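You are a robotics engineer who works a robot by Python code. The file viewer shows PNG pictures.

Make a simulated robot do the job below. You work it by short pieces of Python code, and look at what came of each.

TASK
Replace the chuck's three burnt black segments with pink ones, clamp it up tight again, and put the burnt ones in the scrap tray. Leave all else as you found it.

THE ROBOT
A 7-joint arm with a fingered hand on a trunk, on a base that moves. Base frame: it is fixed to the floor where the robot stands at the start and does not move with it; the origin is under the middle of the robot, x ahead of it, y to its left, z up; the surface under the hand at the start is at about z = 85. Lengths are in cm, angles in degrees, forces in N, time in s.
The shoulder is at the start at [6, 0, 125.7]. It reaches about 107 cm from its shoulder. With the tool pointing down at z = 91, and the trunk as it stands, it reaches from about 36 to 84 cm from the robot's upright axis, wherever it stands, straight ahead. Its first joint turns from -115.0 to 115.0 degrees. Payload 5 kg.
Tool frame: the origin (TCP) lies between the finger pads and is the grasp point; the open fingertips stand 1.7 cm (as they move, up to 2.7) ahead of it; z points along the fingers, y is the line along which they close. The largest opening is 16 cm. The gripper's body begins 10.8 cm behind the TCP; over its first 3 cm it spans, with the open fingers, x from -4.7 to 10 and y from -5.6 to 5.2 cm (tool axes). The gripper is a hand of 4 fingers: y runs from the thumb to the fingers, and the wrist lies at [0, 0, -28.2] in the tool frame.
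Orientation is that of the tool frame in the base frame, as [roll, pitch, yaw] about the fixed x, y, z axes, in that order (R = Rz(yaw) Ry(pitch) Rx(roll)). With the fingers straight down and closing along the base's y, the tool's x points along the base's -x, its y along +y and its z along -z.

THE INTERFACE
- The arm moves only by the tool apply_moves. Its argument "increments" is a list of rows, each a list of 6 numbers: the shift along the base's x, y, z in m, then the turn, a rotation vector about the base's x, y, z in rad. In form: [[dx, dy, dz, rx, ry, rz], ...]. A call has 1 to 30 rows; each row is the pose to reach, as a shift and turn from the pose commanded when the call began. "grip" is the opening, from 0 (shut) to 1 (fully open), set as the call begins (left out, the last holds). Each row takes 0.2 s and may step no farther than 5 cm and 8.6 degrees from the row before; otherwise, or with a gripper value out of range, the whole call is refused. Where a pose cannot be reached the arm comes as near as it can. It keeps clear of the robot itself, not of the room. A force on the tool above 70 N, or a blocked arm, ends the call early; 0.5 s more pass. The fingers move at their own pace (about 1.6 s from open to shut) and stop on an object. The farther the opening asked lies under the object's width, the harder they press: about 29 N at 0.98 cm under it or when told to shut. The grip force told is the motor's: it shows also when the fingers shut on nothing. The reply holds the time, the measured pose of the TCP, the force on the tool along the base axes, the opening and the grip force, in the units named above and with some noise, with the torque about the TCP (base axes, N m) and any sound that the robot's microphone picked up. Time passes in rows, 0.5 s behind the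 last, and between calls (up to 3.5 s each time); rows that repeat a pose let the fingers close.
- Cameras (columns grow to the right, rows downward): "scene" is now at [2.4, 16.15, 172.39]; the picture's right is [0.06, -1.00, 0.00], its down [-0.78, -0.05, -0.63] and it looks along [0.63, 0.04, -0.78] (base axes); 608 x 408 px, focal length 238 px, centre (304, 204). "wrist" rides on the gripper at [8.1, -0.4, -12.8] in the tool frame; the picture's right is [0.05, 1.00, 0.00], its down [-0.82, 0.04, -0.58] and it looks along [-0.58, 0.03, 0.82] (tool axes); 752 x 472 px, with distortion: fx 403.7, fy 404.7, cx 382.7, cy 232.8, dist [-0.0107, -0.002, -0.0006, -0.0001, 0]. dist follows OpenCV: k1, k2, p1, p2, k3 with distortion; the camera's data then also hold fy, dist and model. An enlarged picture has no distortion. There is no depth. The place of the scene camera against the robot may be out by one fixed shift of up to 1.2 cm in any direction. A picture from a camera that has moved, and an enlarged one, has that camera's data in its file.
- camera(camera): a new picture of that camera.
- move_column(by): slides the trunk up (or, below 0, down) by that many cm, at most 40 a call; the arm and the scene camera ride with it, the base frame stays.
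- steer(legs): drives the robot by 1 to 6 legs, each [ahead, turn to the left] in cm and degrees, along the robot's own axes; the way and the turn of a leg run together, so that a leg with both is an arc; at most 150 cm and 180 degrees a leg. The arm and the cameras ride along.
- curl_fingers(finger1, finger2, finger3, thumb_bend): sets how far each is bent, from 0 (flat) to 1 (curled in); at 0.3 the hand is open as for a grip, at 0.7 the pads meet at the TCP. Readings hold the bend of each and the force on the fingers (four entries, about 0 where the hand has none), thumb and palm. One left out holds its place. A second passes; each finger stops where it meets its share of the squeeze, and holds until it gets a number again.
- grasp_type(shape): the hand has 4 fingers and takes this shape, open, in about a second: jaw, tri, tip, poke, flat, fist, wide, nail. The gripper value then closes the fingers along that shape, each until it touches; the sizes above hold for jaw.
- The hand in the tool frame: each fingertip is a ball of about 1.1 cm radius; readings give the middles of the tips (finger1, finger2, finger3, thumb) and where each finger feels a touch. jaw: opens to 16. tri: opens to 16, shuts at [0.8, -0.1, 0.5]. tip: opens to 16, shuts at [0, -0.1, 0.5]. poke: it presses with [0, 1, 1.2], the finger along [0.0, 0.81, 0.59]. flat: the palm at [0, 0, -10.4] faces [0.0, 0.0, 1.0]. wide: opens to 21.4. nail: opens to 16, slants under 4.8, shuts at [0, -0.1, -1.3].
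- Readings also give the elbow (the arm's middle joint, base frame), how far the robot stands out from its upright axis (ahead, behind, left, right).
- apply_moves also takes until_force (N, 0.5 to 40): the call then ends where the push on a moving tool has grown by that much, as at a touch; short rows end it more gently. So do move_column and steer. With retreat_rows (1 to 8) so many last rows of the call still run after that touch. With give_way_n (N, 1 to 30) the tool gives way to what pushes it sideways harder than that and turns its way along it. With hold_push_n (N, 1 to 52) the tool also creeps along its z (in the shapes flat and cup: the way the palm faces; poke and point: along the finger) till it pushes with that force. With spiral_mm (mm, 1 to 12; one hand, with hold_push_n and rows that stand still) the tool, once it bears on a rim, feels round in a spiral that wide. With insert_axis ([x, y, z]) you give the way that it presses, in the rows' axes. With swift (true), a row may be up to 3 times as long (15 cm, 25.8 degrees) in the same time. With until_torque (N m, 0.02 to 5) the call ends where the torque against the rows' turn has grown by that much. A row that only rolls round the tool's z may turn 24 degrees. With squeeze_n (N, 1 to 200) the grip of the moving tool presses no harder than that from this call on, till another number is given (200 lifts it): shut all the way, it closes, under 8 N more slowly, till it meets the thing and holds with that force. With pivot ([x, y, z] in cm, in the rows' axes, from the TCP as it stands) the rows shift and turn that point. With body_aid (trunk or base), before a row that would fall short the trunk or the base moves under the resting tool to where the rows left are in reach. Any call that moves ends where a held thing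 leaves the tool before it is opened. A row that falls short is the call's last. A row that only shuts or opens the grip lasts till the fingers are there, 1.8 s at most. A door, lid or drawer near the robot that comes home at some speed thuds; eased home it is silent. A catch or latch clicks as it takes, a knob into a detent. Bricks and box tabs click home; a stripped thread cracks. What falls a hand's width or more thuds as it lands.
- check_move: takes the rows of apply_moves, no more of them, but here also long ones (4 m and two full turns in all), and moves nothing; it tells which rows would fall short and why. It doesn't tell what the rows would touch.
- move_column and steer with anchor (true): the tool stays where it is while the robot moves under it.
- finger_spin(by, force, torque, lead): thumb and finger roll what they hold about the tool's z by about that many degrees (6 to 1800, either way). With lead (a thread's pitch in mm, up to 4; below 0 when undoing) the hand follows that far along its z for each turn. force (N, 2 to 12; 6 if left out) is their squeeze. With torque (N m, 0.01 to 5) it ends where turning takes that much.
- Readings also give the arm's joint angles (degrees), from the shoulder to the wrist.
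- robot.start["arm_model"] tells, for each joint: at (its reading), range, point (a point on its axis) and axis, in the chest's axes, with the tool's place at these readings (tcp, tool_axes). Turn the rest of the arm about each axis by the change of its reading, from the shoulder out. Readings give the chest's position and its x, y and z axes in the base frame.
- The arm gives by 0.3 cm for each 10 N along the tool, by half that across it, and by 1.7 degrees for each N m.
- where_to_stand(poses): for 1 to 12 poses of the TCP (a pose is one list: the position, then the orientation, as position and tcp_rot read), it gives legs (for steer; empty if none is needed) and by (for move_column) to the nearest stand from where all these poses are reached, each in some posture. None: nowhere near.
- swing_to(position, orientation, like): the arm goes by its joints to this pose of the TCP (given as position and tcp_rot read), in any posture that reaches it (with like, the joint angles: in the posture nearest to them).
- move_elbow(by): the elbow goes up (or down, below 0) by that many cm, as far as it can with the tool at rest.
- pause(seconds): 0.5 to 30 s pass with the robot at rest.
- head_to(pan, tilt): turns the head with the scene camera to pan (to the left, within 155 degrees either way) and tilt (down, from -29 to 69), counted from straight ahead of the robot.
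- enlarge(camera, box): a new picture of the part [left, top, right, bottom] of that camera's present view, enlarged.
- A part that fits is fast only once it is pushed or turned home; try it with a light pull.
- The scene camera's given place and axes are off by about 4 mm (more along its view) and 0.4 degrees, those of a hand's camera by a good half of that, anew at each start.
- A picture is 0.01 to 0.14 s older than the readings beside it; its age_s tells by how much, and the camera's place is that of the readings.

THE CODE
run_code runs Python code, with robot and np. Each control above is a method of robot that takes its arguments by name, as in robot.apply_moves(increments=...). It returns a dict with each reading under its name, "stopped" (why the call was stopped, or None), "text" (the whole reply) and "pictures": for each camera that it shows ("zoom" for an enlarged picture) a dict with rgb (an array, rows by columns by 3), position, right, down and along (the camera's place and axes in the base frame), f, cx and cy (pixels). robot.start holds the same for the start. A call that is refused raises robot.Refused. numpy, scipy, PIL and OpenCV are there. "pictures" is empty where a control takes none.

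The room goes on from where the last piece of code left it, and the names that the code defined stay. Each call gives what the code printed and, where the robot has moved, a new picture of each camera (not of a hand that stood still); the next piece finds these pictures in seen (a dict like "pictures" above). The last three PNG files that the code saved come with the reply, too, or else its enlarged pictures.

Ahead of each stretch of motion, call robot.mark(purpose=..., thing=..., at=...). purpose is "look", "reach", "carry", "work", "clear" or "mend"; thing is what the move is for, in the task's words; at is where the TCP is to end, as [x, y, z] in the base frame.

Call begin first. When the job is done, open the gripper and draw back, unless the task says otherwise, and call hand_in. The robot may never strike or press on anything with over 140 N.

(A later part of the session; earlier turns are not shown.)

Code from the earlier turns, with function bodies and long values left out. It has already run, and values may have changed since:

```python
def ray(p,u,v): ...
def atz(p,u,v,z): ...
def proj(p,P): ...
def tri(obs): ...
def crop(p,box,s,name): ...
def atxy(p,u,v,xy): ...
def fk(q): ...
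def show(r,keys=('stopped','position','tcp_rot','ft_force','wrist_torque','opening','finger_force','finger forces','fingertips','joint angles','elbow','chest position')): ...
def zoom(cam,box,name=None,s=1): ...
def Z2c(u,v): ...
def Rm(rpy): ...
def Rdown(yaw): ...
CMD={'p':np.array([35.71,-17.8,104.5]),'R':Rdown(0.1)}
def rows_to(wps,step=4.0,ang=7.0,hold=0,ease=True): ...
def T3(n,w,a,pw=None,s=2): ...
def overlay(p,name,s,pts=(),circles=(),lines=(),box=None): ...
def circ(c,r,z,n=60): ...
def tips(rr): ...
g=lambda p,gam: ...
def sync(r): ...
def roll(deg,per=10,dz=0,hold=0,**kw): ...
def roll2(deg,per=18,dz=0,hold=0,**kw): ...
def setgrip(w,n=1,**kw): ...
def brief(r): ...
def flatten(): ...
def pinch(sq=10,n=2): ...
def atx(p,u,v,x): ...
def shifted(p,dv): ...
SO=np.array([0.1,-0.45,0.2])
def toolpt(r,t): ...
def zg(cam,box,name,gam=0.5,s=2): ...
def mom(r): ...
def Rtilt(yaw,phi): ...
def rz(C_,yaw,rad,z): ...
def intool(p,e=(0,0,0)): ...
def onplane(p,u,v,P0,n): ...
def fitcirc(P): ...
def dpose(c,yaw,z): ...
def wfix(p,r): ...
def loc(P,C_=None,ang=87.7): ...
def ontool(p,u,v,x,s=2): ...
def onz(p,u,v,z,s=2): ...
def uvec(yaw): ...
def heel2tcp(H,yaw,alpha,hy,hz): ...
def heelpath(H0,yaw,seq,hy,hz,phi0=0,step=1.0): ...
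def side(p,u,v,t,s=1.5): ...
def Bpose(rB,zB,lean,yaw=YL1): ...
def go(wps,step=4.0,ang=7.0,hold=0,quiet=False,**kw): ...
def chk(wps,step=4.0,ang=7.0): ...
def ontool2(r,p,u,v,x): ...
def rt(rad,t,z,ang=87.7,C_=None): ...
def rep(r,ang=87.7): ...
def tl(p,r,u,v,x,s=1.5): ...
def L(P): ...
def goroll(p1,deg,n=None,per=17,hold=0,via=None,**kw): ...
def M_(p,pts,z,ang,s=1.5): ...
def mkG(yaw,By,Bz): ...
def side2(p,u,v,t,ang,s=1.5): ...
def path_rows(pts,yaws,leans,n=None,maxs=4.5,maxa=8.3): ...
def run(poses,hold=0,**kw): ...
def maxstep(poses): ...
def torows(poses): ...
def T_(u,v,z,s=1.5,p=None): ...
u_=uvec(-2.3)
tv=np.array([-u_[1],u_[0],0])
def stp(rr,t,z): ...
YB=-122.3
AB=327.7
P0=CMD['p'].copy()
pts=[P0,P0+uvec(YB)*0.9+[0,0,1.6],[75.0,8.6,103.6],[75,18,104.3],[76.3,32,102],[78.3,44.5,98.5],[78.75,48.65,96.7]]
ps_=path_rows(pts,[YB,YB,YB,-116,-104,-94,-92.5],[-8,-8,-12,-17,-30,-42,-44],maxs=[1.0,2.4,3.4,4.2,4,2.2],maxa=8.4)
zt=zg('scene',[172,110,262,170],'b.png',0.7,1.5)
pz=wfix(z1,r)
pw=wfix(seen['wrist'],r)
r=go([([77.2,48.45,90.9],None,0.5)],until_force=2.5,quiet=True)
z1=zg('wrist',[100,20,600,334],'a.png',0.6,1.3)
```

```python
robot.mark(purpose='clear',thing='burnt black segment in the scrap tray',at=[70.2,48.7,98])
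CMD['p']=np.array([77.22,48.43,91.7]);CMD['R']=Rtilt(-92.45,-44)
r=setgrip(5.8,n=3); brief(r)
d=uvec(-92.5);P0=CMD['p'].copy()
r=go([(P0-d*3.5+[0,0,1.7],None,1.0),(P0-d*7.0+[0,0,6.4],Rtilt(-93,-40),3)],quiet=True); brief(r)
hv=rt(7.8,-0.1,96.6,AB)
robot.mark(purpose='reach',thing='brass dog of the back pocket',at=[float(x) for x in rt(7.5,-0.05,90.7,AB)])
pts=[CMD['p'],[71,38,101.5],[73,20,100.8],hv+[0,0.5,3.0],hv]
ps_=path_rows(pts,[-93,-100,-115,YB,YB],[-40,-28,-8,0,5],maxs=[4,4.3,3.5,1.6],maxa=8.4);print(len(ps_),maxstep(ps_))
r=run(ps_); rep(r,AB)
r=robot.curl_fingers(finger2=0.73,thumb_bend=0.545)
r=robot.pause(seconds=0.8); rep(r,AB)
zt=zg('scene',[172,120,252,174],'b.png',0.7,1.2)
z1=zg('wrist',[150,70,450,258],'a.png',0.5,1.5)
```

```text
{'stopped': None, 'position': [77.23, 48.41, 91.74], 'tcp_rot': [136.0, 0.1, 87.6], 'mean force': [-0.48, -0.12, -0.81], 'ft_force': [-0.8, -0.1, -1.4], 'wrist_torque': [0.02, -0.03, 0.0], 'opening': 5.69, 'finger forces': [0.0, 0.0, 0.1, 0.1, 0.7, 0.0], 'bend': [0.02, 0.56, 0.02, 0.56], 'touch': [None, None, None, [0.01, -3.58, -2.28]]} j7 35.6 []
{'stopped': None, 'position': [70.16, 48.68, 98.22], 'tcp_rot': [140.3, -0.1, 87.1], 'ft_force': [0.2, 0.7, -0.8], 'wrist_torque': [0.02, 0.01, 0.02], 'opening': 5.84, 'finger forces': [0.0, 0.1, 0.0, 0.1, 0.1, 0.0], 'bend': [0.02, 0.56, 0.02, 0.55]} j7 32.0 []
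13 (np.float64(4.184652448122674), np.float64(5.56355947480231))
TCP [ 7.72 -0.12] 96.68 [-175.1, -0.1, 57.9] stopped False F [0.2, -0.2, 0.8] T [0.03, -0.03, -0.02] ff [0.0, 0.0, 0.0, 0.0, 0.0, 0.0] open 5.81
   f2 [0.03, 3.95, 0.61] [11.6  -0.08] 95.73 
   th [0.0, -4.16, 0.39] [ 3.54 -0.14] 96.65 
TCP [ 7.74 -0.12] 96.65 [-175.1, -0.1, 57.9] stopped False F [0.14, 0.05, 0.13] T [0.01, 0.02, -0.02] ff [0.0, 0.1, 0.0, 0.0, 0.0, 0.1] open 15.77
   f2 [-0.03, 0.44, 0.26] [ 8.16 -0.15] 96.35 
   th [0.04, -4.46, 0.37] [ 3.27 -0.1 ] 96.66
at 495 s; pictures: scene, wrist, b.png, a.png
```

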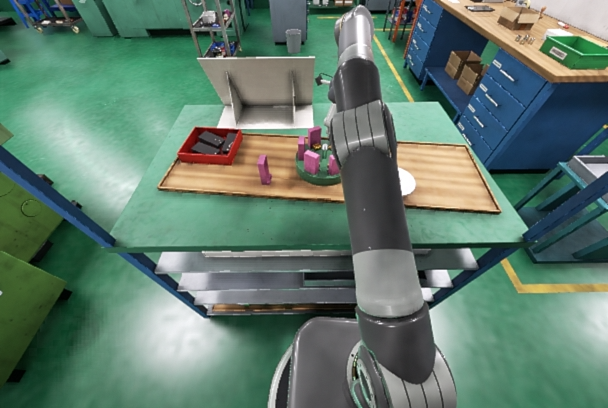

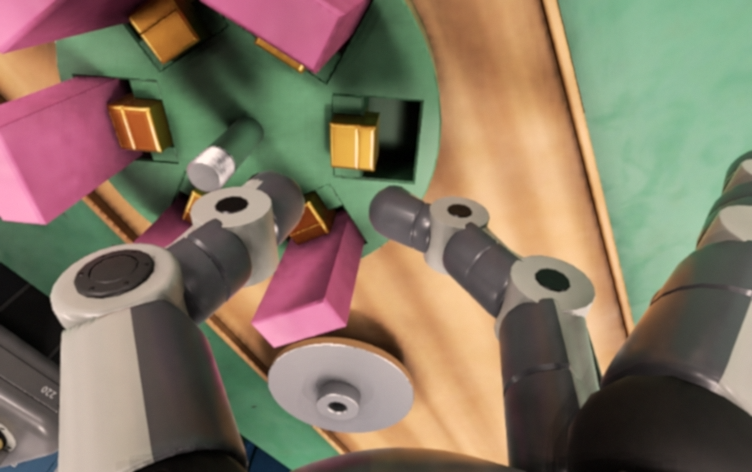

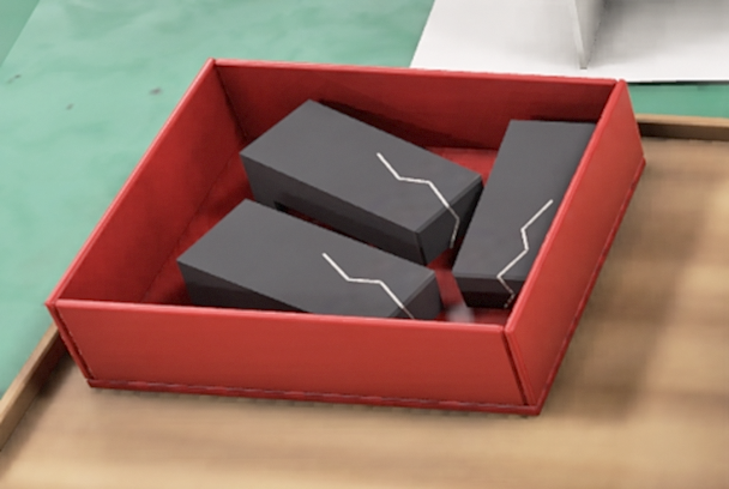

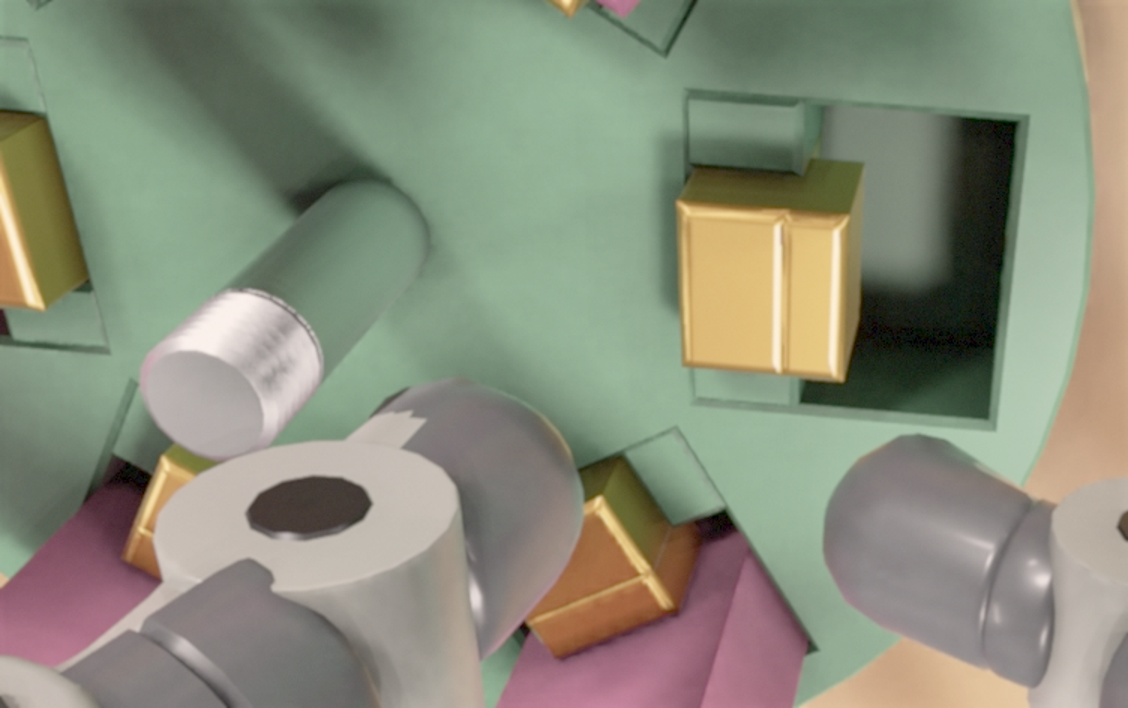

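```python
pz=wfix(z1,r)
pk=M_(pz,[(685,88),(1030,115),(996,430),(692,404)],89.74,AB);print('pocket',pk)
dg=M_(pz,[(676,200),(851,211),(845,381),(683,365)],91.0,AB);print('dog',dg)
dr=np.mean([p[0] for p in pk])-np.mean([4.67,9.17,9.19,4.7]);dt=np.mean([p[1] for p in dg])+0.255
print(dr,dt)
rr=7.9+dr-0.05;tt=dt
r=go([(rt(rr+0.05,tt,92.4,AB),Rtilt(YB,10.3),1.4)],quiet=True,squeeze_n=20)
r=go([(rt(rr+0.02,tt,91.3,AB),None,0.4),(rt(rr,tt,90.7,AB),None,0.2)],until_force=2.0,hold=1,quiet=True); rep(r,AB)
z1=zg('wrist',[200,110,460,273],'a.png',0.6,1.5)
```

```text
pocket [(4.34, 1.86), (8.85, 1.88), (8.87, -2.72), (4.36, -2.75)]
dog [(4.45, 0.82), (6.69, 0.87), (6.72, -1.51), (4.5, -1.49)]
-0.32750000000000057 -0.07250000000000001
TCP [7.45 0.01] 90.75 [-169.6, 0.1, 57.6] stopped False F [0.7, -0.1, -0.5] T [0.02, 0.0, -0.01] ff [0.1, 0.0, 0.0, 0.0, 0.1, 0.0] open 15.79
   f2 [-0.03, 0.44, 0.26] [ 7.83 -0.02] 90.41 
   th [0.04, -4.46, 0.37] [2.99 0.06] 91.19
at 498 s; pictures: scene, wrist, a.png
```

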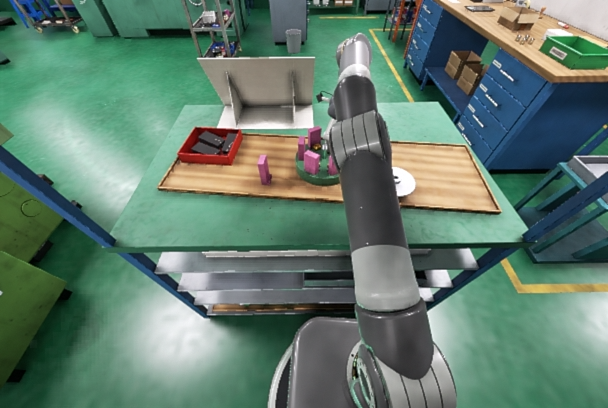

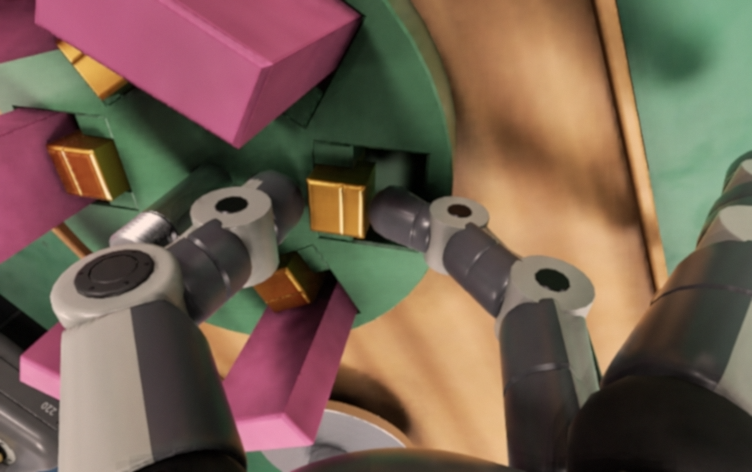

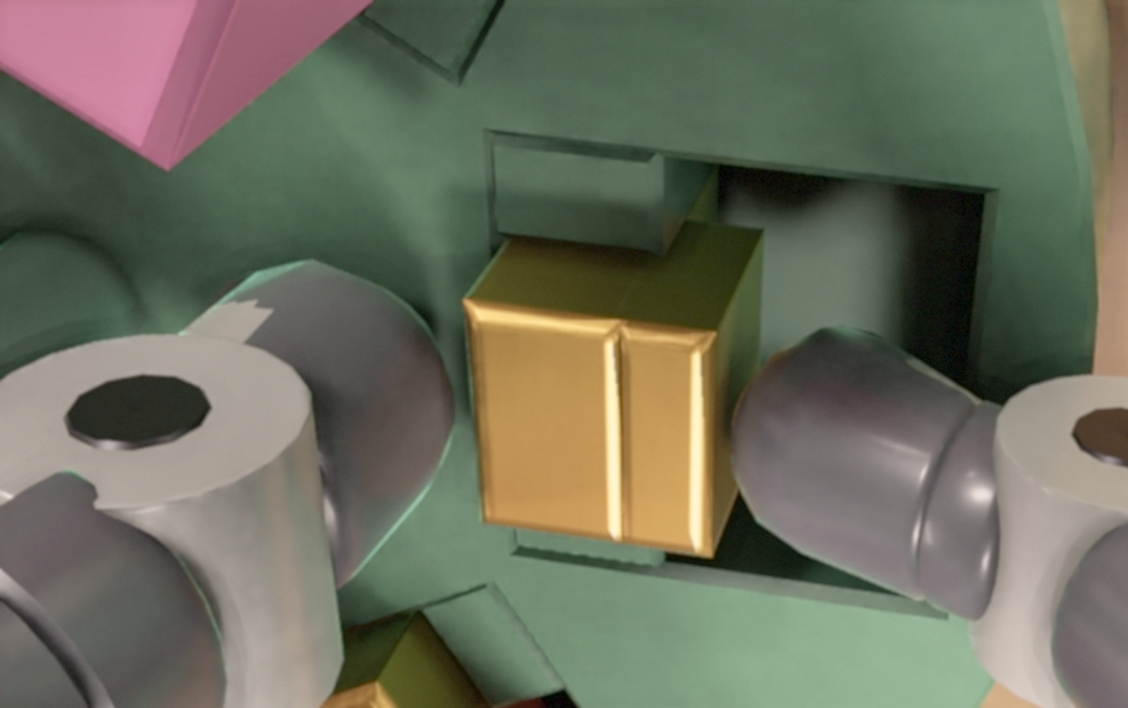

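```python
r=robot.curl_fingers(finger2=0.78,thumb_bend=0.62); rep(r,AB)
r=robot.pause(seconds=0.5); rep(r,AB)
z1=zg('wrist',[200,110,460,273],'b.png',0.6,1.2)
Rr=Rm(r['tcp_rot']);df=Rr.apply(np.array(r['touch'][1])-np.array(r['fingertips'][1]))
if r['finger forces'][1]>6 and df[2]>-0.2:
    robot.mark(purpose='carry',thing='brass dog of the back pocket',at=[71,28.6,89.7])
    r=go([(rt(rr+0.05,tt,92.0,AB),None,0.25),(rt(rr+0.2,tt,94.6,AB),None,0.5)],hold=1,quiet=True); rep(r,AB)
    z1=zg('wrist',[230,110,460,254],'a.png',0.6,1.5)
```

```text
TCP [ 7.36 -0.07] 90.92 [-169.3, -0.1, 57.6] stopped False F [-1.1, 0.47, 2.17] T [0.12, 0.2, -0.02] ff [0.1, 7.5, 0.0, 0.0, 13.2, 0.0] open 15.13
   f2 [0.0, 0.29, 0.09] [ 7.62 -0.07] 90.78  touch [ 6.81 -0.07] 90.82 d=[-0.69  0.44  0.04]
   th [-0.07, -3.84, 0.57] [ 3.48 -0.13] 91.07  touch [ 3.75 -0.07] 90.29 d=[ 0.26 -0.09 -0.78]
TCP [ 7.36 -0.07] 90.92 [-169.1, 0.0, 57.6] stopped False F [-1.83, 1.0, 3.99] T [0.14, 0.21, 0.0] ff [0.0, 7.6, 0.0, 0.0, 13.3, 0.1] open 15.13
   f2 [0.01, 0.37, 0.11] [ 7.7  -0.06] 90.74  touch [6.84 0.02] 90.81 d=[-0.69  0.53  0.06]
   th [-0.07, -3.84, 0.57] [ 3.48 -0.13] 91.09  touch [ 3.77 -0.06] 90.33 d=[ 0.28 -0.1  -0.76]
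TCP [ 7.71 -0.03] 94.54 [-169.8, 0.0, 57.6] stopped False F [-0.2, -0.1, -1.9] T [-0.03, -0.02, 0.02] ff [0.0, 9.0, 0.0, 0.1, 8.7, 0.0] open 14.99
   f2 [0.07, 0.42, 0.16] [8.1  0.03] 94.31  touch [ 7.35 -0.07] 94.36 d=[-0.69  0.3   0.05]
   th [0.0, -3.55, 0.6] [ 4.11 -0.03] 94.58  touch [ 5.06 -0.02] 94.42 d=[ 0.8  -0.5  -0.16]
at 503 s; pictures: scene, wrist, b.png, a.png
```

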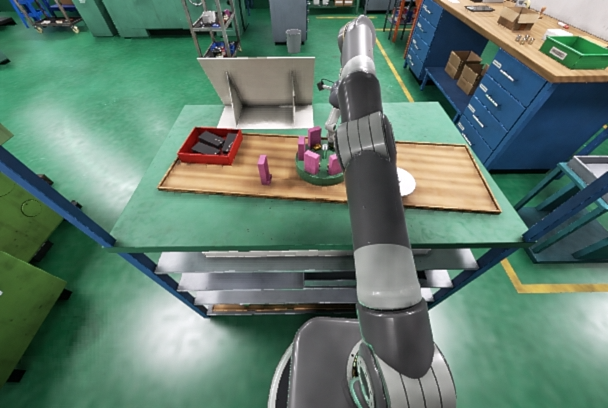

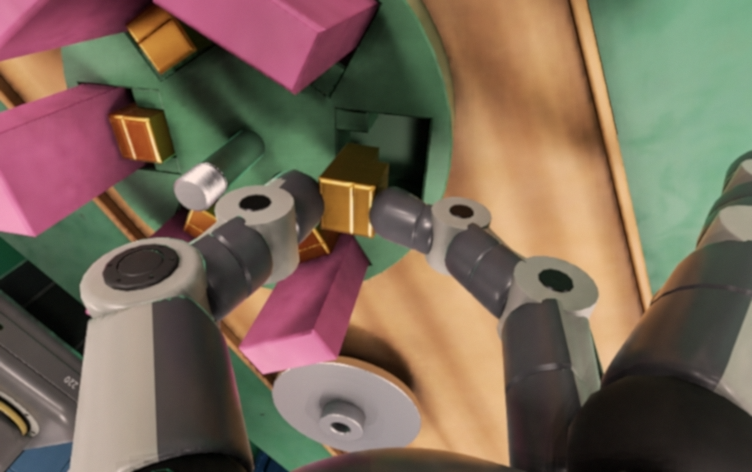

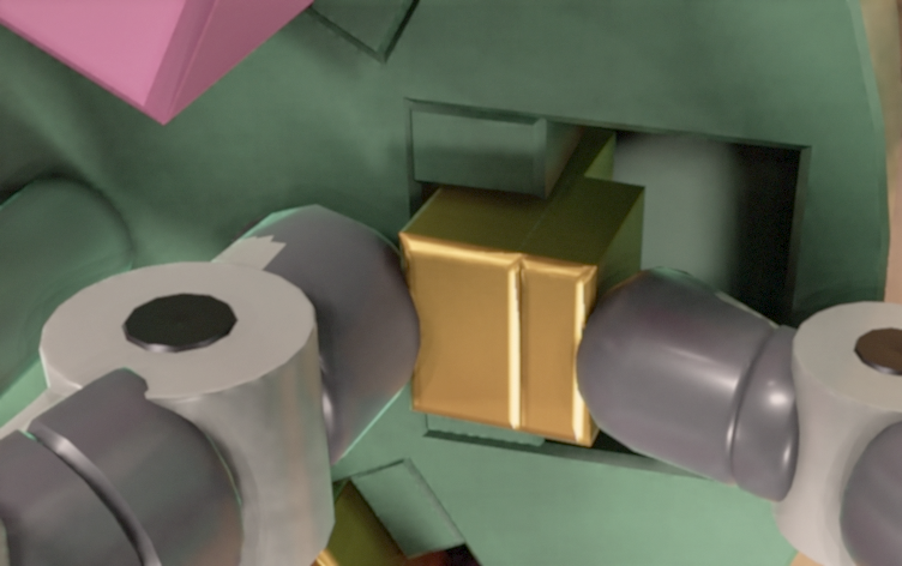

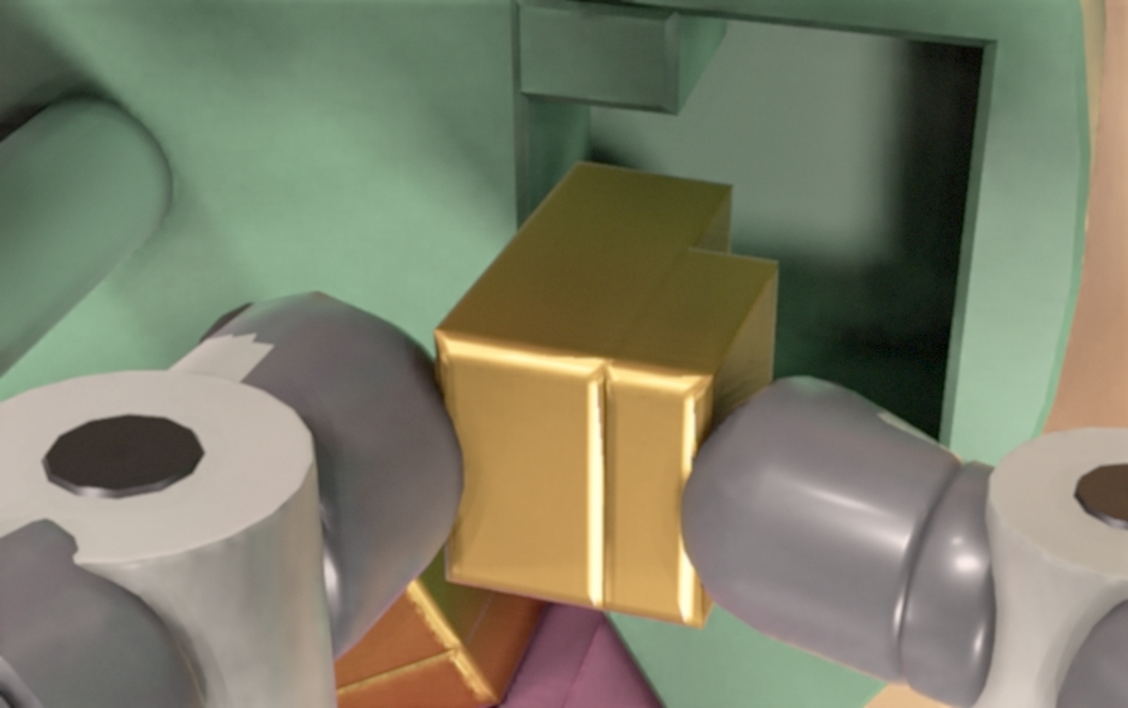

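```python
D_={n:tl(z1,r,u,v,1.15)[1:] for n,(u,v) in dict(bi=(579,162),N=(778,261),ti=(435,328),to=(712,376)).items()}
tilt=np.mean([np.degrees(np.arctan2(D_['bi'][0]-D_['ti'][0],D_['bi'][1]-D_['ti'][1])),np.degrees(np.arctan2(D_['N'][0]-D_['to'][0],D_['N'][1]-D_['to'][1]))]);print(D_,tilt)
pts=[CMD['p'],rt(7.6,0,98.2,AB),rt(7.0,0.8,100.8,AB),[72,18,101.3],[71.3,26,100.7],[71,28.9,96.5],[71,28.9,90.3]]
ps_=path_rows(pts,[YB,YB,YB+10,-72,-25,-6,-2.3],[10.3,4,1,1,4,10,tilt+0.5],maxs=[2.2,2.2,3,3,3,2.6],maxa=8.4);print(len(ps_),maxstep(ps_))
c=robot.check_move(increments=torows(ps_))['text'];print(c)
if 'every row' in c:
    r=run(ps_); brief(r)
    r=go([([71,28.9,88.8],None,0.25)],until_force=1.8,quiet=True); brief(r); print(r['fingertips'])
    z1=zg('wrist',[230,110,460,254],'a.png',0.6,1.5)
```

```text
{'bi': array([-1.74,  3.43]), 'N': array([-0.01,  1.64]), 'ti': array([-2.57,  0.22]), 'to': array([-0.5 , -0.31])} 14.301319991379948
19 (np.float64(2.727473690189015), np.float64(7.986510253812499))
every row is in reach
fingertips at the last pose, as now bent (base frame): [[68.5, 41.4, 88.6], [71.0, 29.3, 90.1], [74.5, 41.3, 88.5], [70.8, 25.3, 90.7]]
{'stopped': None, 'position': [71.13, 28.82, 90.39], 'tcp_rot': [-165.3, -0.1, 177.3], 'ft_force': [0.2, 0.3, -1.8], 'wrist_torque': [0.05, -0.02, 0.0], 'opening': 14.96, 'finger forces': [0.0, 8.9, 0.0, 0.0, 8.5, 0.0], 'bend': [0.02, 0.73, 0.02, 0.6], 'touch': [None, [-0.11, -0.29, 0.3], None, [0.04, -2.61, 0.69]]} j7 -106.2 []
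{'stopped': "stopped in row 5: the force on the tool changed by as much as was asked; the commanded pose now lies on the row's line, as far along as the tool got", 'position': [70.94, 28.95, 89.47], 'tcp_rot': [-165.4, -0.1, 177.8], 'ft_force': [-0.4, 0.0, -1.9], 'wrist_torque': [0.0, 0.04, 0.01], 'opening': 14.97, 'finger forces': [0.0, 9.2, 0.1, 0.0, 8.7, 0.1], 'bend': [0.02, 0.73, 0.02, 0.6], 'touch': [None, [0.01, -0.22, 0.23], None, [-0.01, -2.54, 0.72]]} j7 -104.6 []
[[3.09, 12.45, -1.52], [-0.06, 0.42, -0.01], [-3.04, 12.5, -1.51], [0.0, -3.55, 0.6]]
at 509 s; pictures: scene, wrist, a.png
```

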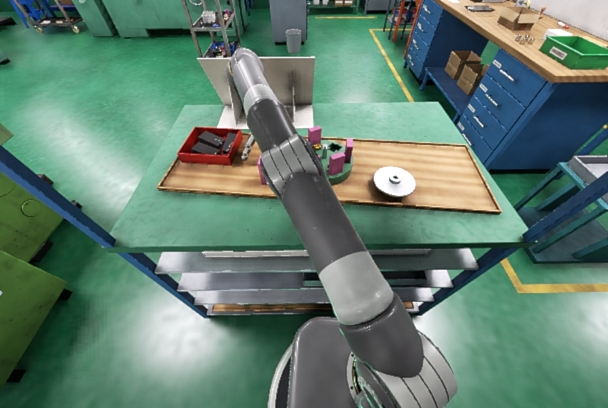

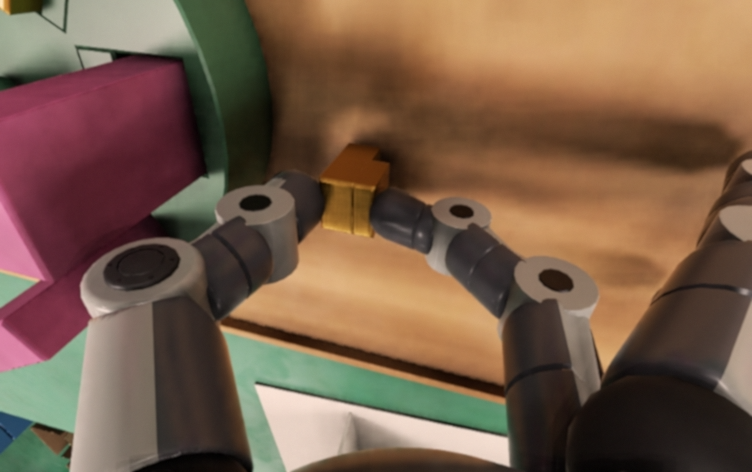

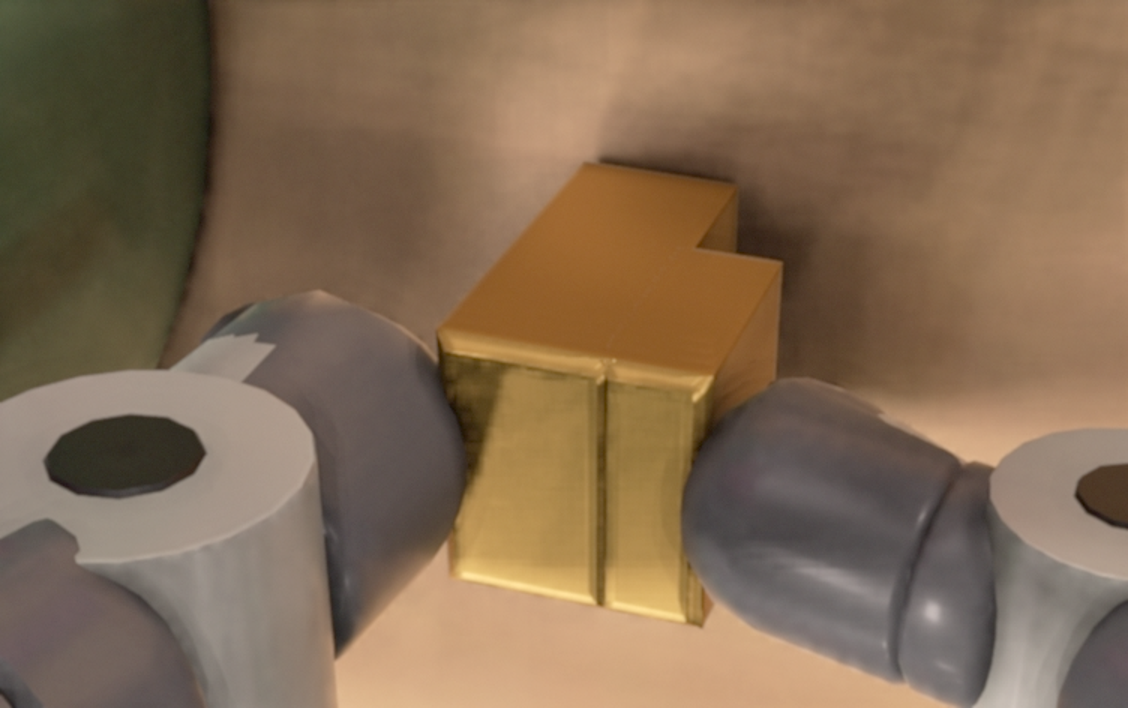

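```python
robot.mark(purpose='clear',thing='brass dog of the back pocket',at=[71,29.3,93])
CMD['p']=np.array([71.0,28.9,89.5]);CMD['R']=Rtilt(-2.3,14.7)
r=go([(CMD['p']+[0,0,-0.08],None)],quiet=True)
r=robot.curl_fingers(finger2=0.675,thumb_bend=0.565); print(r['fingertips'],r['finger forces'])
z1=zg('wrist',[230,110,460,254],'b.png',0.6,1.2); DOG2=(z1,r)
robot.mark(purpose='reach',thing='pink spare segment 3',at=[59.45,32.75,93.9])
P0=CMD['p'].copy()
r=go([(P0+[0,0.1,2.6],Rtilt(-2.3,13),1.3)],quiet=True)
pts=[CMD['p'],[70,31,97.8],[65,32.5,99.3],[59.45,32.75,97.6]]
ps_=path_rows(pts,[-2.3,-2.2,-2,-2],[13,4,0,0],maxs=[3,3,2.2]);print(len(ps_),maxstep(ps_))
r=run(ps_,hold=1,grip=5/16); brief(r);print(r['fingertips'])
z1=zg('wrist',[230,50,530,238],'a.png',0.8,1.5)
```

```text
[[3.09, 12.45, -1.52], [0.04, 1.63, 0.65], [-3.04, 12.5, -1.51], [0.06, -4.08, 0.39]] [0.0, 0.1, 0.1, 0.0, 0.0, 0.0]
7 (np.float64(3.3945801778022604), np.float64(4.056363775997734))
{'stopped': None, 'position': [59.39, 32.77, 97.43], 'tcp_rot': [-179.6, 0.0, 177.8], 'ft_force': [-0.5, -1.0, 0.5], 'wrist_torque': [0.0, 0.01, -0.01], 'opening': 5.01, 'finger forces': [0.1, 0.0, 0.1, 0.0, 0.1, 0.1], 'bend': [0.02, 0.58, 0.02, 0.58]} j7 -92.1 []
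[[3.09, 12.45, -1.52], [-0.03, 3.58, 0.59], [-3.07, 12.36, -1.49], [-0.05, -3.79, 0.4]]
at 514 s; pictures: scene, wrist, b.png, a.png
```

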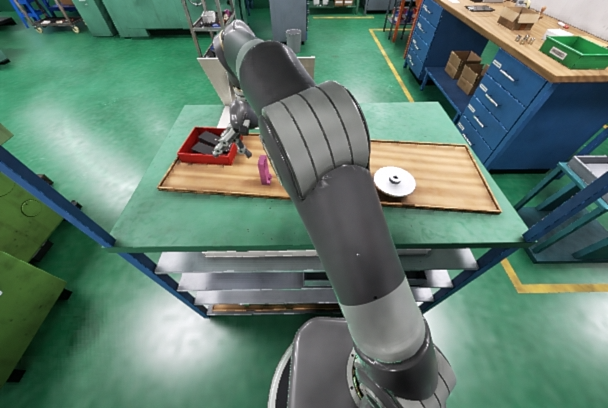

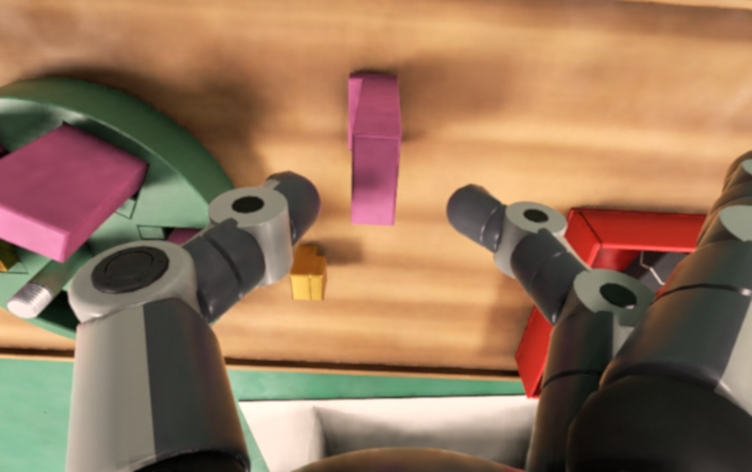

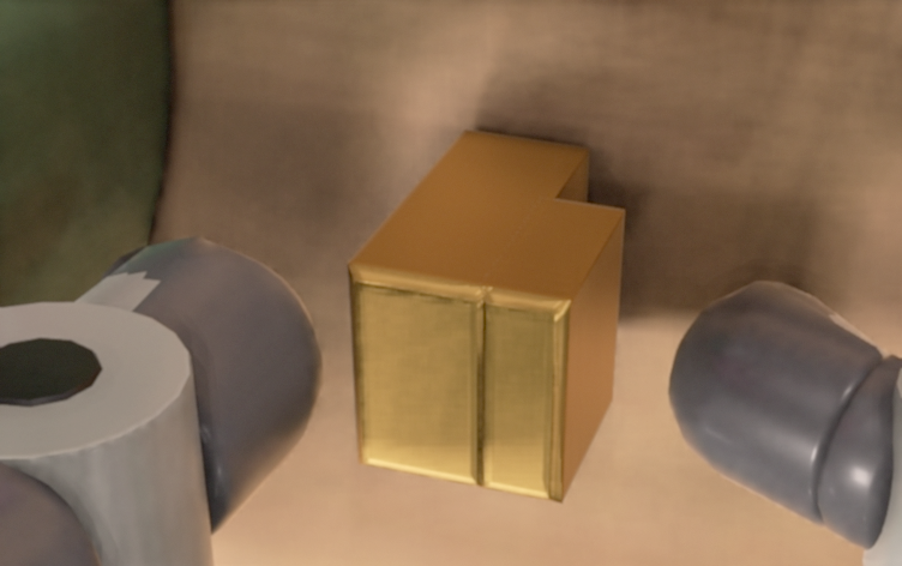

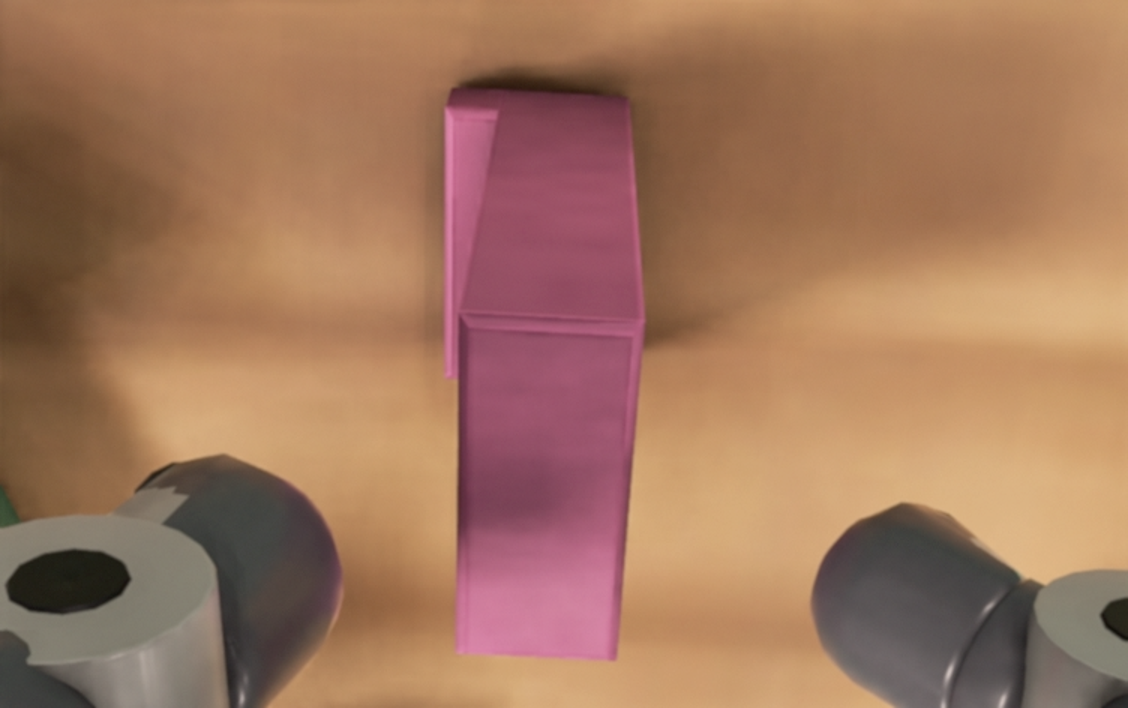

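```python
pz=wfix(z1,r);Rr=Rm(r['tcp_rot']);Pp=np.array(r['position'])
Q=np.array([T_(u,v,95.2) for u,v in [(459,312),(645,319),(617,660),(457,654)]]);print(Q,Q.mean(0))
pd=wfix(*DOG2)
db=[L(atz(pd,u/1.2,v/1.2,85.85)) for u,v in [(467,130),(588,148)]]
print('dog bottom',db,'top',[L(atz(pd,u/1.2,v/1.2,89.35)) for u,v in [(347,264),(573,300),(561,501),(360,461)]])
m=Q.mean(0);P1=CMD['p']+Rr.apply([m[0]+0.03,m[1]+0.25,0]);P1[2]=93.95
r=go([(P1,None,1.2)],hold=1,quiet=True,squeeze_n=18)
r=setgrip(0,n=2,squeeze_n=18); brief(r)
if r['finger forces'][1]<12: r=robot.pause(seconds=1.0); brief(r)
zpick=r['position'][2]
robot.mark(purpose='carry',thing='pink spare segment 3 to the dog',at=[float(x) for x in stp(1.9,0.1,93.9)])
tt_=db[0][1]-1.17-0.03
pts=[CMD['p'],CMD['p']+[0.4,0,1.1],[66,33,95.2],stp(3.55,tt_,94.5)]
ps_=path_rows(pts,[-2,-2,-2.1,-2.3],[0,0,0,0],maxs=[0.8,2.6,1.9])
r=run(ps_,hold=2); brief(r)
z1=zg('wrist',[270,70,470,196],'a.png',0.7,1.5)
z2=zg('scene',[260,135,320,175],'b.png',0.6,1.2)
```

```text
[[ 2.07 -1.37  2.24]
 [ 2.1   0.59  2.23]
 [-2.25  0.6   2.23]
 [-2.28 -1.35  2.24]] [-0.09 -0.38  2.24]
dog bottom [array([-1.75,  1.01]), array([-0.33,  1.02])] top [array([-1.79,  1.01]), array([0.46, 1.05]), array([ 0.44, -1.27]), array([-1.73, -1.27])]
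{'stopped': None, 'position': [59.35, 32.71, 93.9], 'tcp_rot': [-179.6, 0.0, 177.8], 'mean force': [0.12, 0.08, 0.13], 'ft_force': [-0.2, 0.5, 0.7], 'wrist_torque': [0.01, -0.02, -0.04], 'opening': 1.59, 'finger forces': [0.0, 16.3, 0.1, 0.0, 16.2, 0.0], 'bend': [0.1, 0.67, 0.1, 0.66], 'touch': [None, [-0.04, 1.14, 0.43], None, [-0.01, -0.94, 0.41]]} j7 -90.5 []
{'stopped': None, 'position': [71.31, 31.49, 94.3], 'tcp_rot': [-179.6, -0.1, 177.8], 'mean force': [0.62, -0.41, -2.05], 'ft_force': [-0.4, -0.9, -1.9], 'wrist_torque': [-0.03, 0.0, -0.01], 'opening': 1.53, 'finger forces': [0.0, 16.7, 0.2, 0.1, 16.6, 0.1], 'bend': [0.27, 0.67, 0.27, 0.66], 'touch': [None, [0.0, 1.13, 0.5], None, [-0.01, -0.94, 0.4]]} j7 -103.6 []
at 519 s; pictures: scene, wrist, a.png, b.png
```

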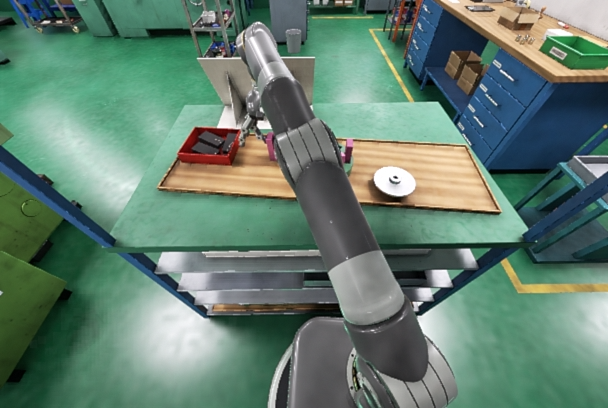

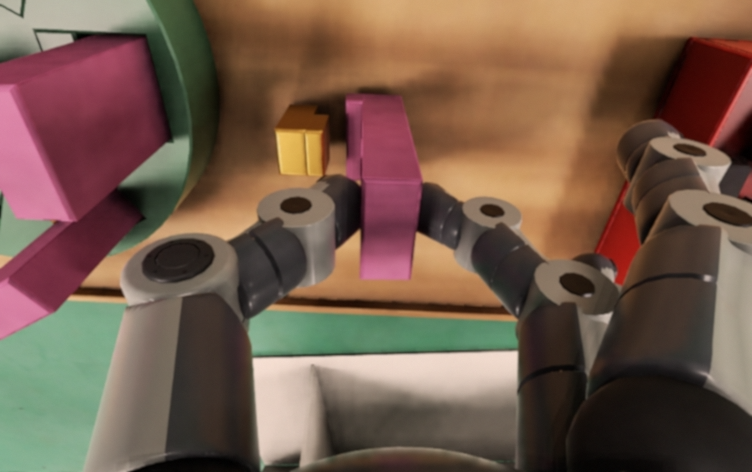

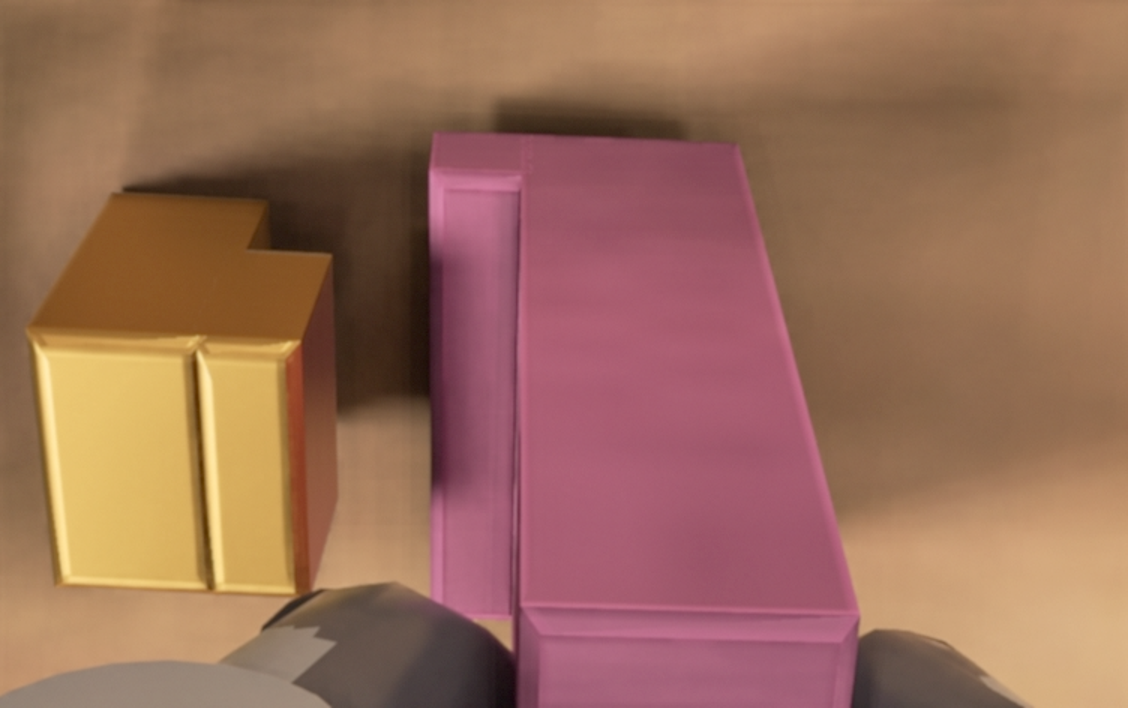

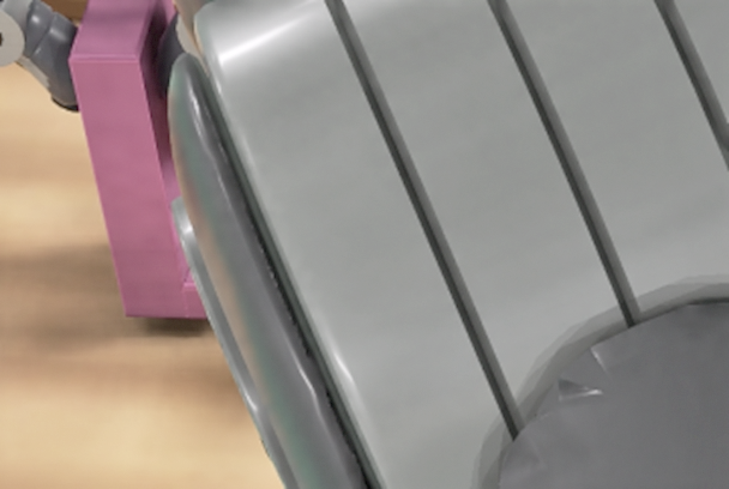

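```python
pz=wfix(z1,r);ps=shifted(z2,SO)
print('dog w',[L(atz(pz,u/1.5,v/1.5,85.85)) for u,v in [(115,193),(269,201)]],'top',[L(atz(pz,u/1.5,v/1.5,89.35)) for u,v in [(26,327),(55,585)]])
for h in (0.3,0.45,0.6):
    print(h,'w',[L(atz(pz,u/1.5,v/1.5,85.85+h)) for u,v in [(434,132),(738,144)]],'s',[L(atz(ps,u/1.2,v/1.2,85.8+h)) for u,v in [(205,319),(126,316)]])
print('top',[L(atz(pz,u/1.5,v/1.5,85.85+.45+9.3)) for u,v in [(516,602),(859,612)]],L(np.array(r['position'])))
```

```text
dog w [array([-1.54,  1.19]), array([-0.1,  1.2])] top [array([-1.58,  1.2 ]), array([-1.56, -1.13])]
0.3 w [array([1.48, 2.01]), array([4.26, 2.06])] s [array([1.68, 1.68]), array([4.1 , 1.78])]
0.45 w [array([1.49, 2.06]), array([4.25, 2.1 ])] s [array([1.64, 1.85]), array([4.05, 1.95])]
0.6 w [array([1.5, 2.1]), array([4.24, 2.15])] s [array([1.59, 2.02]), array([4.  , 2.12])]
top [array([2.69, 2.16]), array([4.65, 2.21])] [ 3.5  -0.17]
at 519 s; pictures: none, as the robot has not moved
```

```python
P0=CMD['p'].copy()
P1=P0-u_*0.72+tv*0.12+[0,0,-0.15]
r=go([(P1,Rtilt(-2.5,-2.4),0.3),(P1+[0,0,-0.6],None,0.1)],ang=1.0,until_force=1.6,quiet=True); brief(r)
CMD['R']=Rtilt(-2.5,-2.4)
P0=CMD['p'].copy()
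r=go([(P0+[0,0,-0.03],None),(P0-u_*1.12+[0,0,-0.03],None,0.16)],hold=2,quiet=True); brief(r)
z1=zg('wrist',[270,70,470,196],'a.png',0.7,1.5)
```

```text
{'stopped': "stopped in row 9: the force on the tool changed by as much as was asked; the commanded pose now lies on the row's line, as far along as the tool got", 'position': [71.15, 30.94, 93.79], 'tcp_rot': [177.8, -0.2, 177.5], 'ft_force': [0.4, 0.2, -0.4], 'wrist_torque': [-0.03, 0.01, 0.01], 'opening': 1.53, 'finger forces': [0.0, 16.8, 0.0, 0.0, 16.8, 0.0], 'bend': [0.27, 0.67, 0.27, 0.66], 'touch': [None, [-0.06, 1.09, 0.43], None, [-0.01, -0.87, 0.35]]} j7 -101.8 []
{'stopped': None, 'position': [71.21, 29.93, 93.75], 'tcp_rot': [177.8, -0.2, 177.5], 'mean force': [-0.28, -0.22, -1.07], 'ft_force': [0.2, 0.4, -0.4], 'wrist_torque': [0.04, 0.01, -0.01], 'opening': 1.53, 'finger forces': [0.0, 16.9, 0.0, 0.0, 16.9, 0.0], 'bend': [0.27, 0.67, 0.27, 0.66], 'touch': [None, [-0.02, 1.13, 0.57], None, [-0.03, -0.92, 0.42]]} j7 -102.1 []
at 524 s; pictures: scene, wrist, a.png
```

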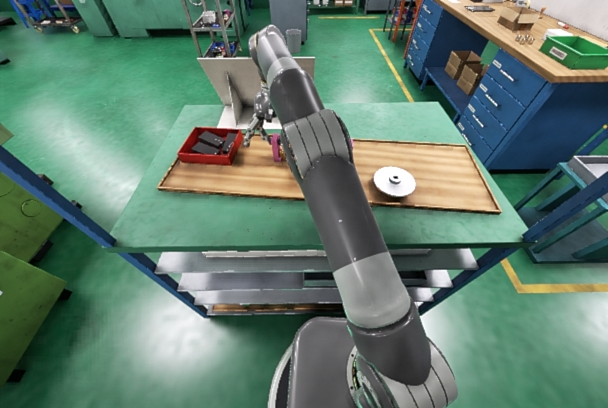

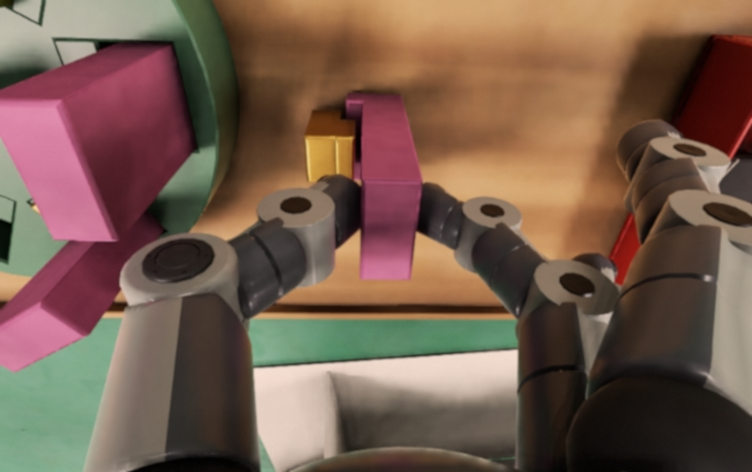

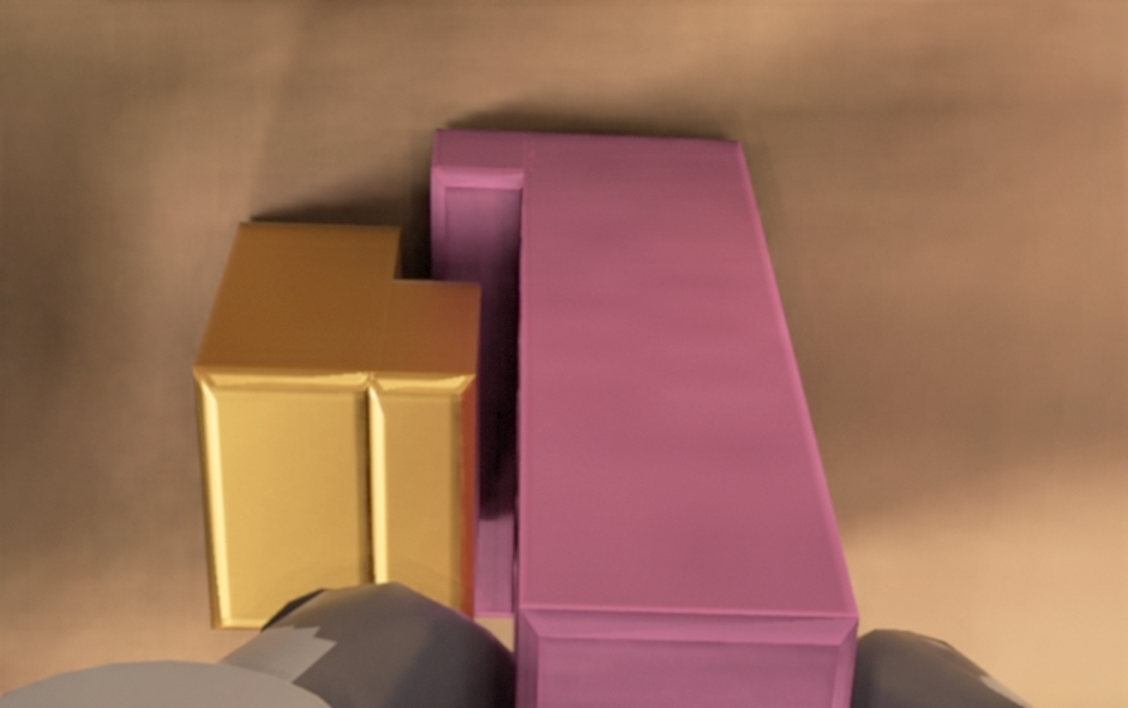

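```python
pz=wfix(z1,r)
dgw=[L(atz(pz,u/1.5,v/1.5,85.85)) for u,v in [(241,222),(400,227)]];sgw=[L(atz(pz,u/1.5,v/1.5,85.85)) for u,v in [(438,128),(740,141)]]
print(dgw,sgw,'dog top',[L(atz(pz,u/1.5,v/1.5,89.35)) for u,v in [(193,366),(478,374),(213,628)]],'toe top',[L(atz(pz,u/1.5,v/1.5,86.97)) for u,v in [(431,166),(490,616)]])
gap=sgw[0][0]-dgw[1][0];off=sgw[0][1]-dgw[1][1];print(gap,off)
P0=CMD['p'].copy();dv=tv*(0.98-off)-u_*(gap-0.07)
r=go([(P0+[0,0,0.04],None),(P0+dv+[0,0,0.04],None,0.1),(P0+dv+[0,0,-0.02],None)],hold=2,quiet=True); brief(r)
z1=zg('wrist',[270,70,470,196],'a.png',0.7,1.5)
```

```text
[array([-1.65,  1.08]), array([-0.19,  1.08])] [array([0.16, 1.99]), array([2.89, 1.98])] dog top [array([-1.68,  1.08]), array([0.58, 1.09]), array([-1.66, -1.25])] toe top [array([0.13, 2.  ]), array([ 0.68, -2.33])]
0.35 0.9099999999999999
{'stopped': None, 'position': [71.07, 29.55, 93.8], 'tcp_rot': [177.8, -0.2, 177.5], 'mean force': [0.06, -0.2, -1.86], 'ft_force': [-1.1, -0.2, -2.2], 'wrist_torque': [-0.02, 0.0, 0.01], 'opening': 1.53, 'finger forces': [0.0, 16.8, 0.0, 0.1, 16.8, 0.0], 'bend': [0.27, 0.66, 0.27, 0.66], 'touch': [None, [0.04, 1.12, 0.54], None, [-0.02, -0.9, 0.38]]} j7 -102.1 []
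at 526 s; pictures: scene, wrist, a.png
```

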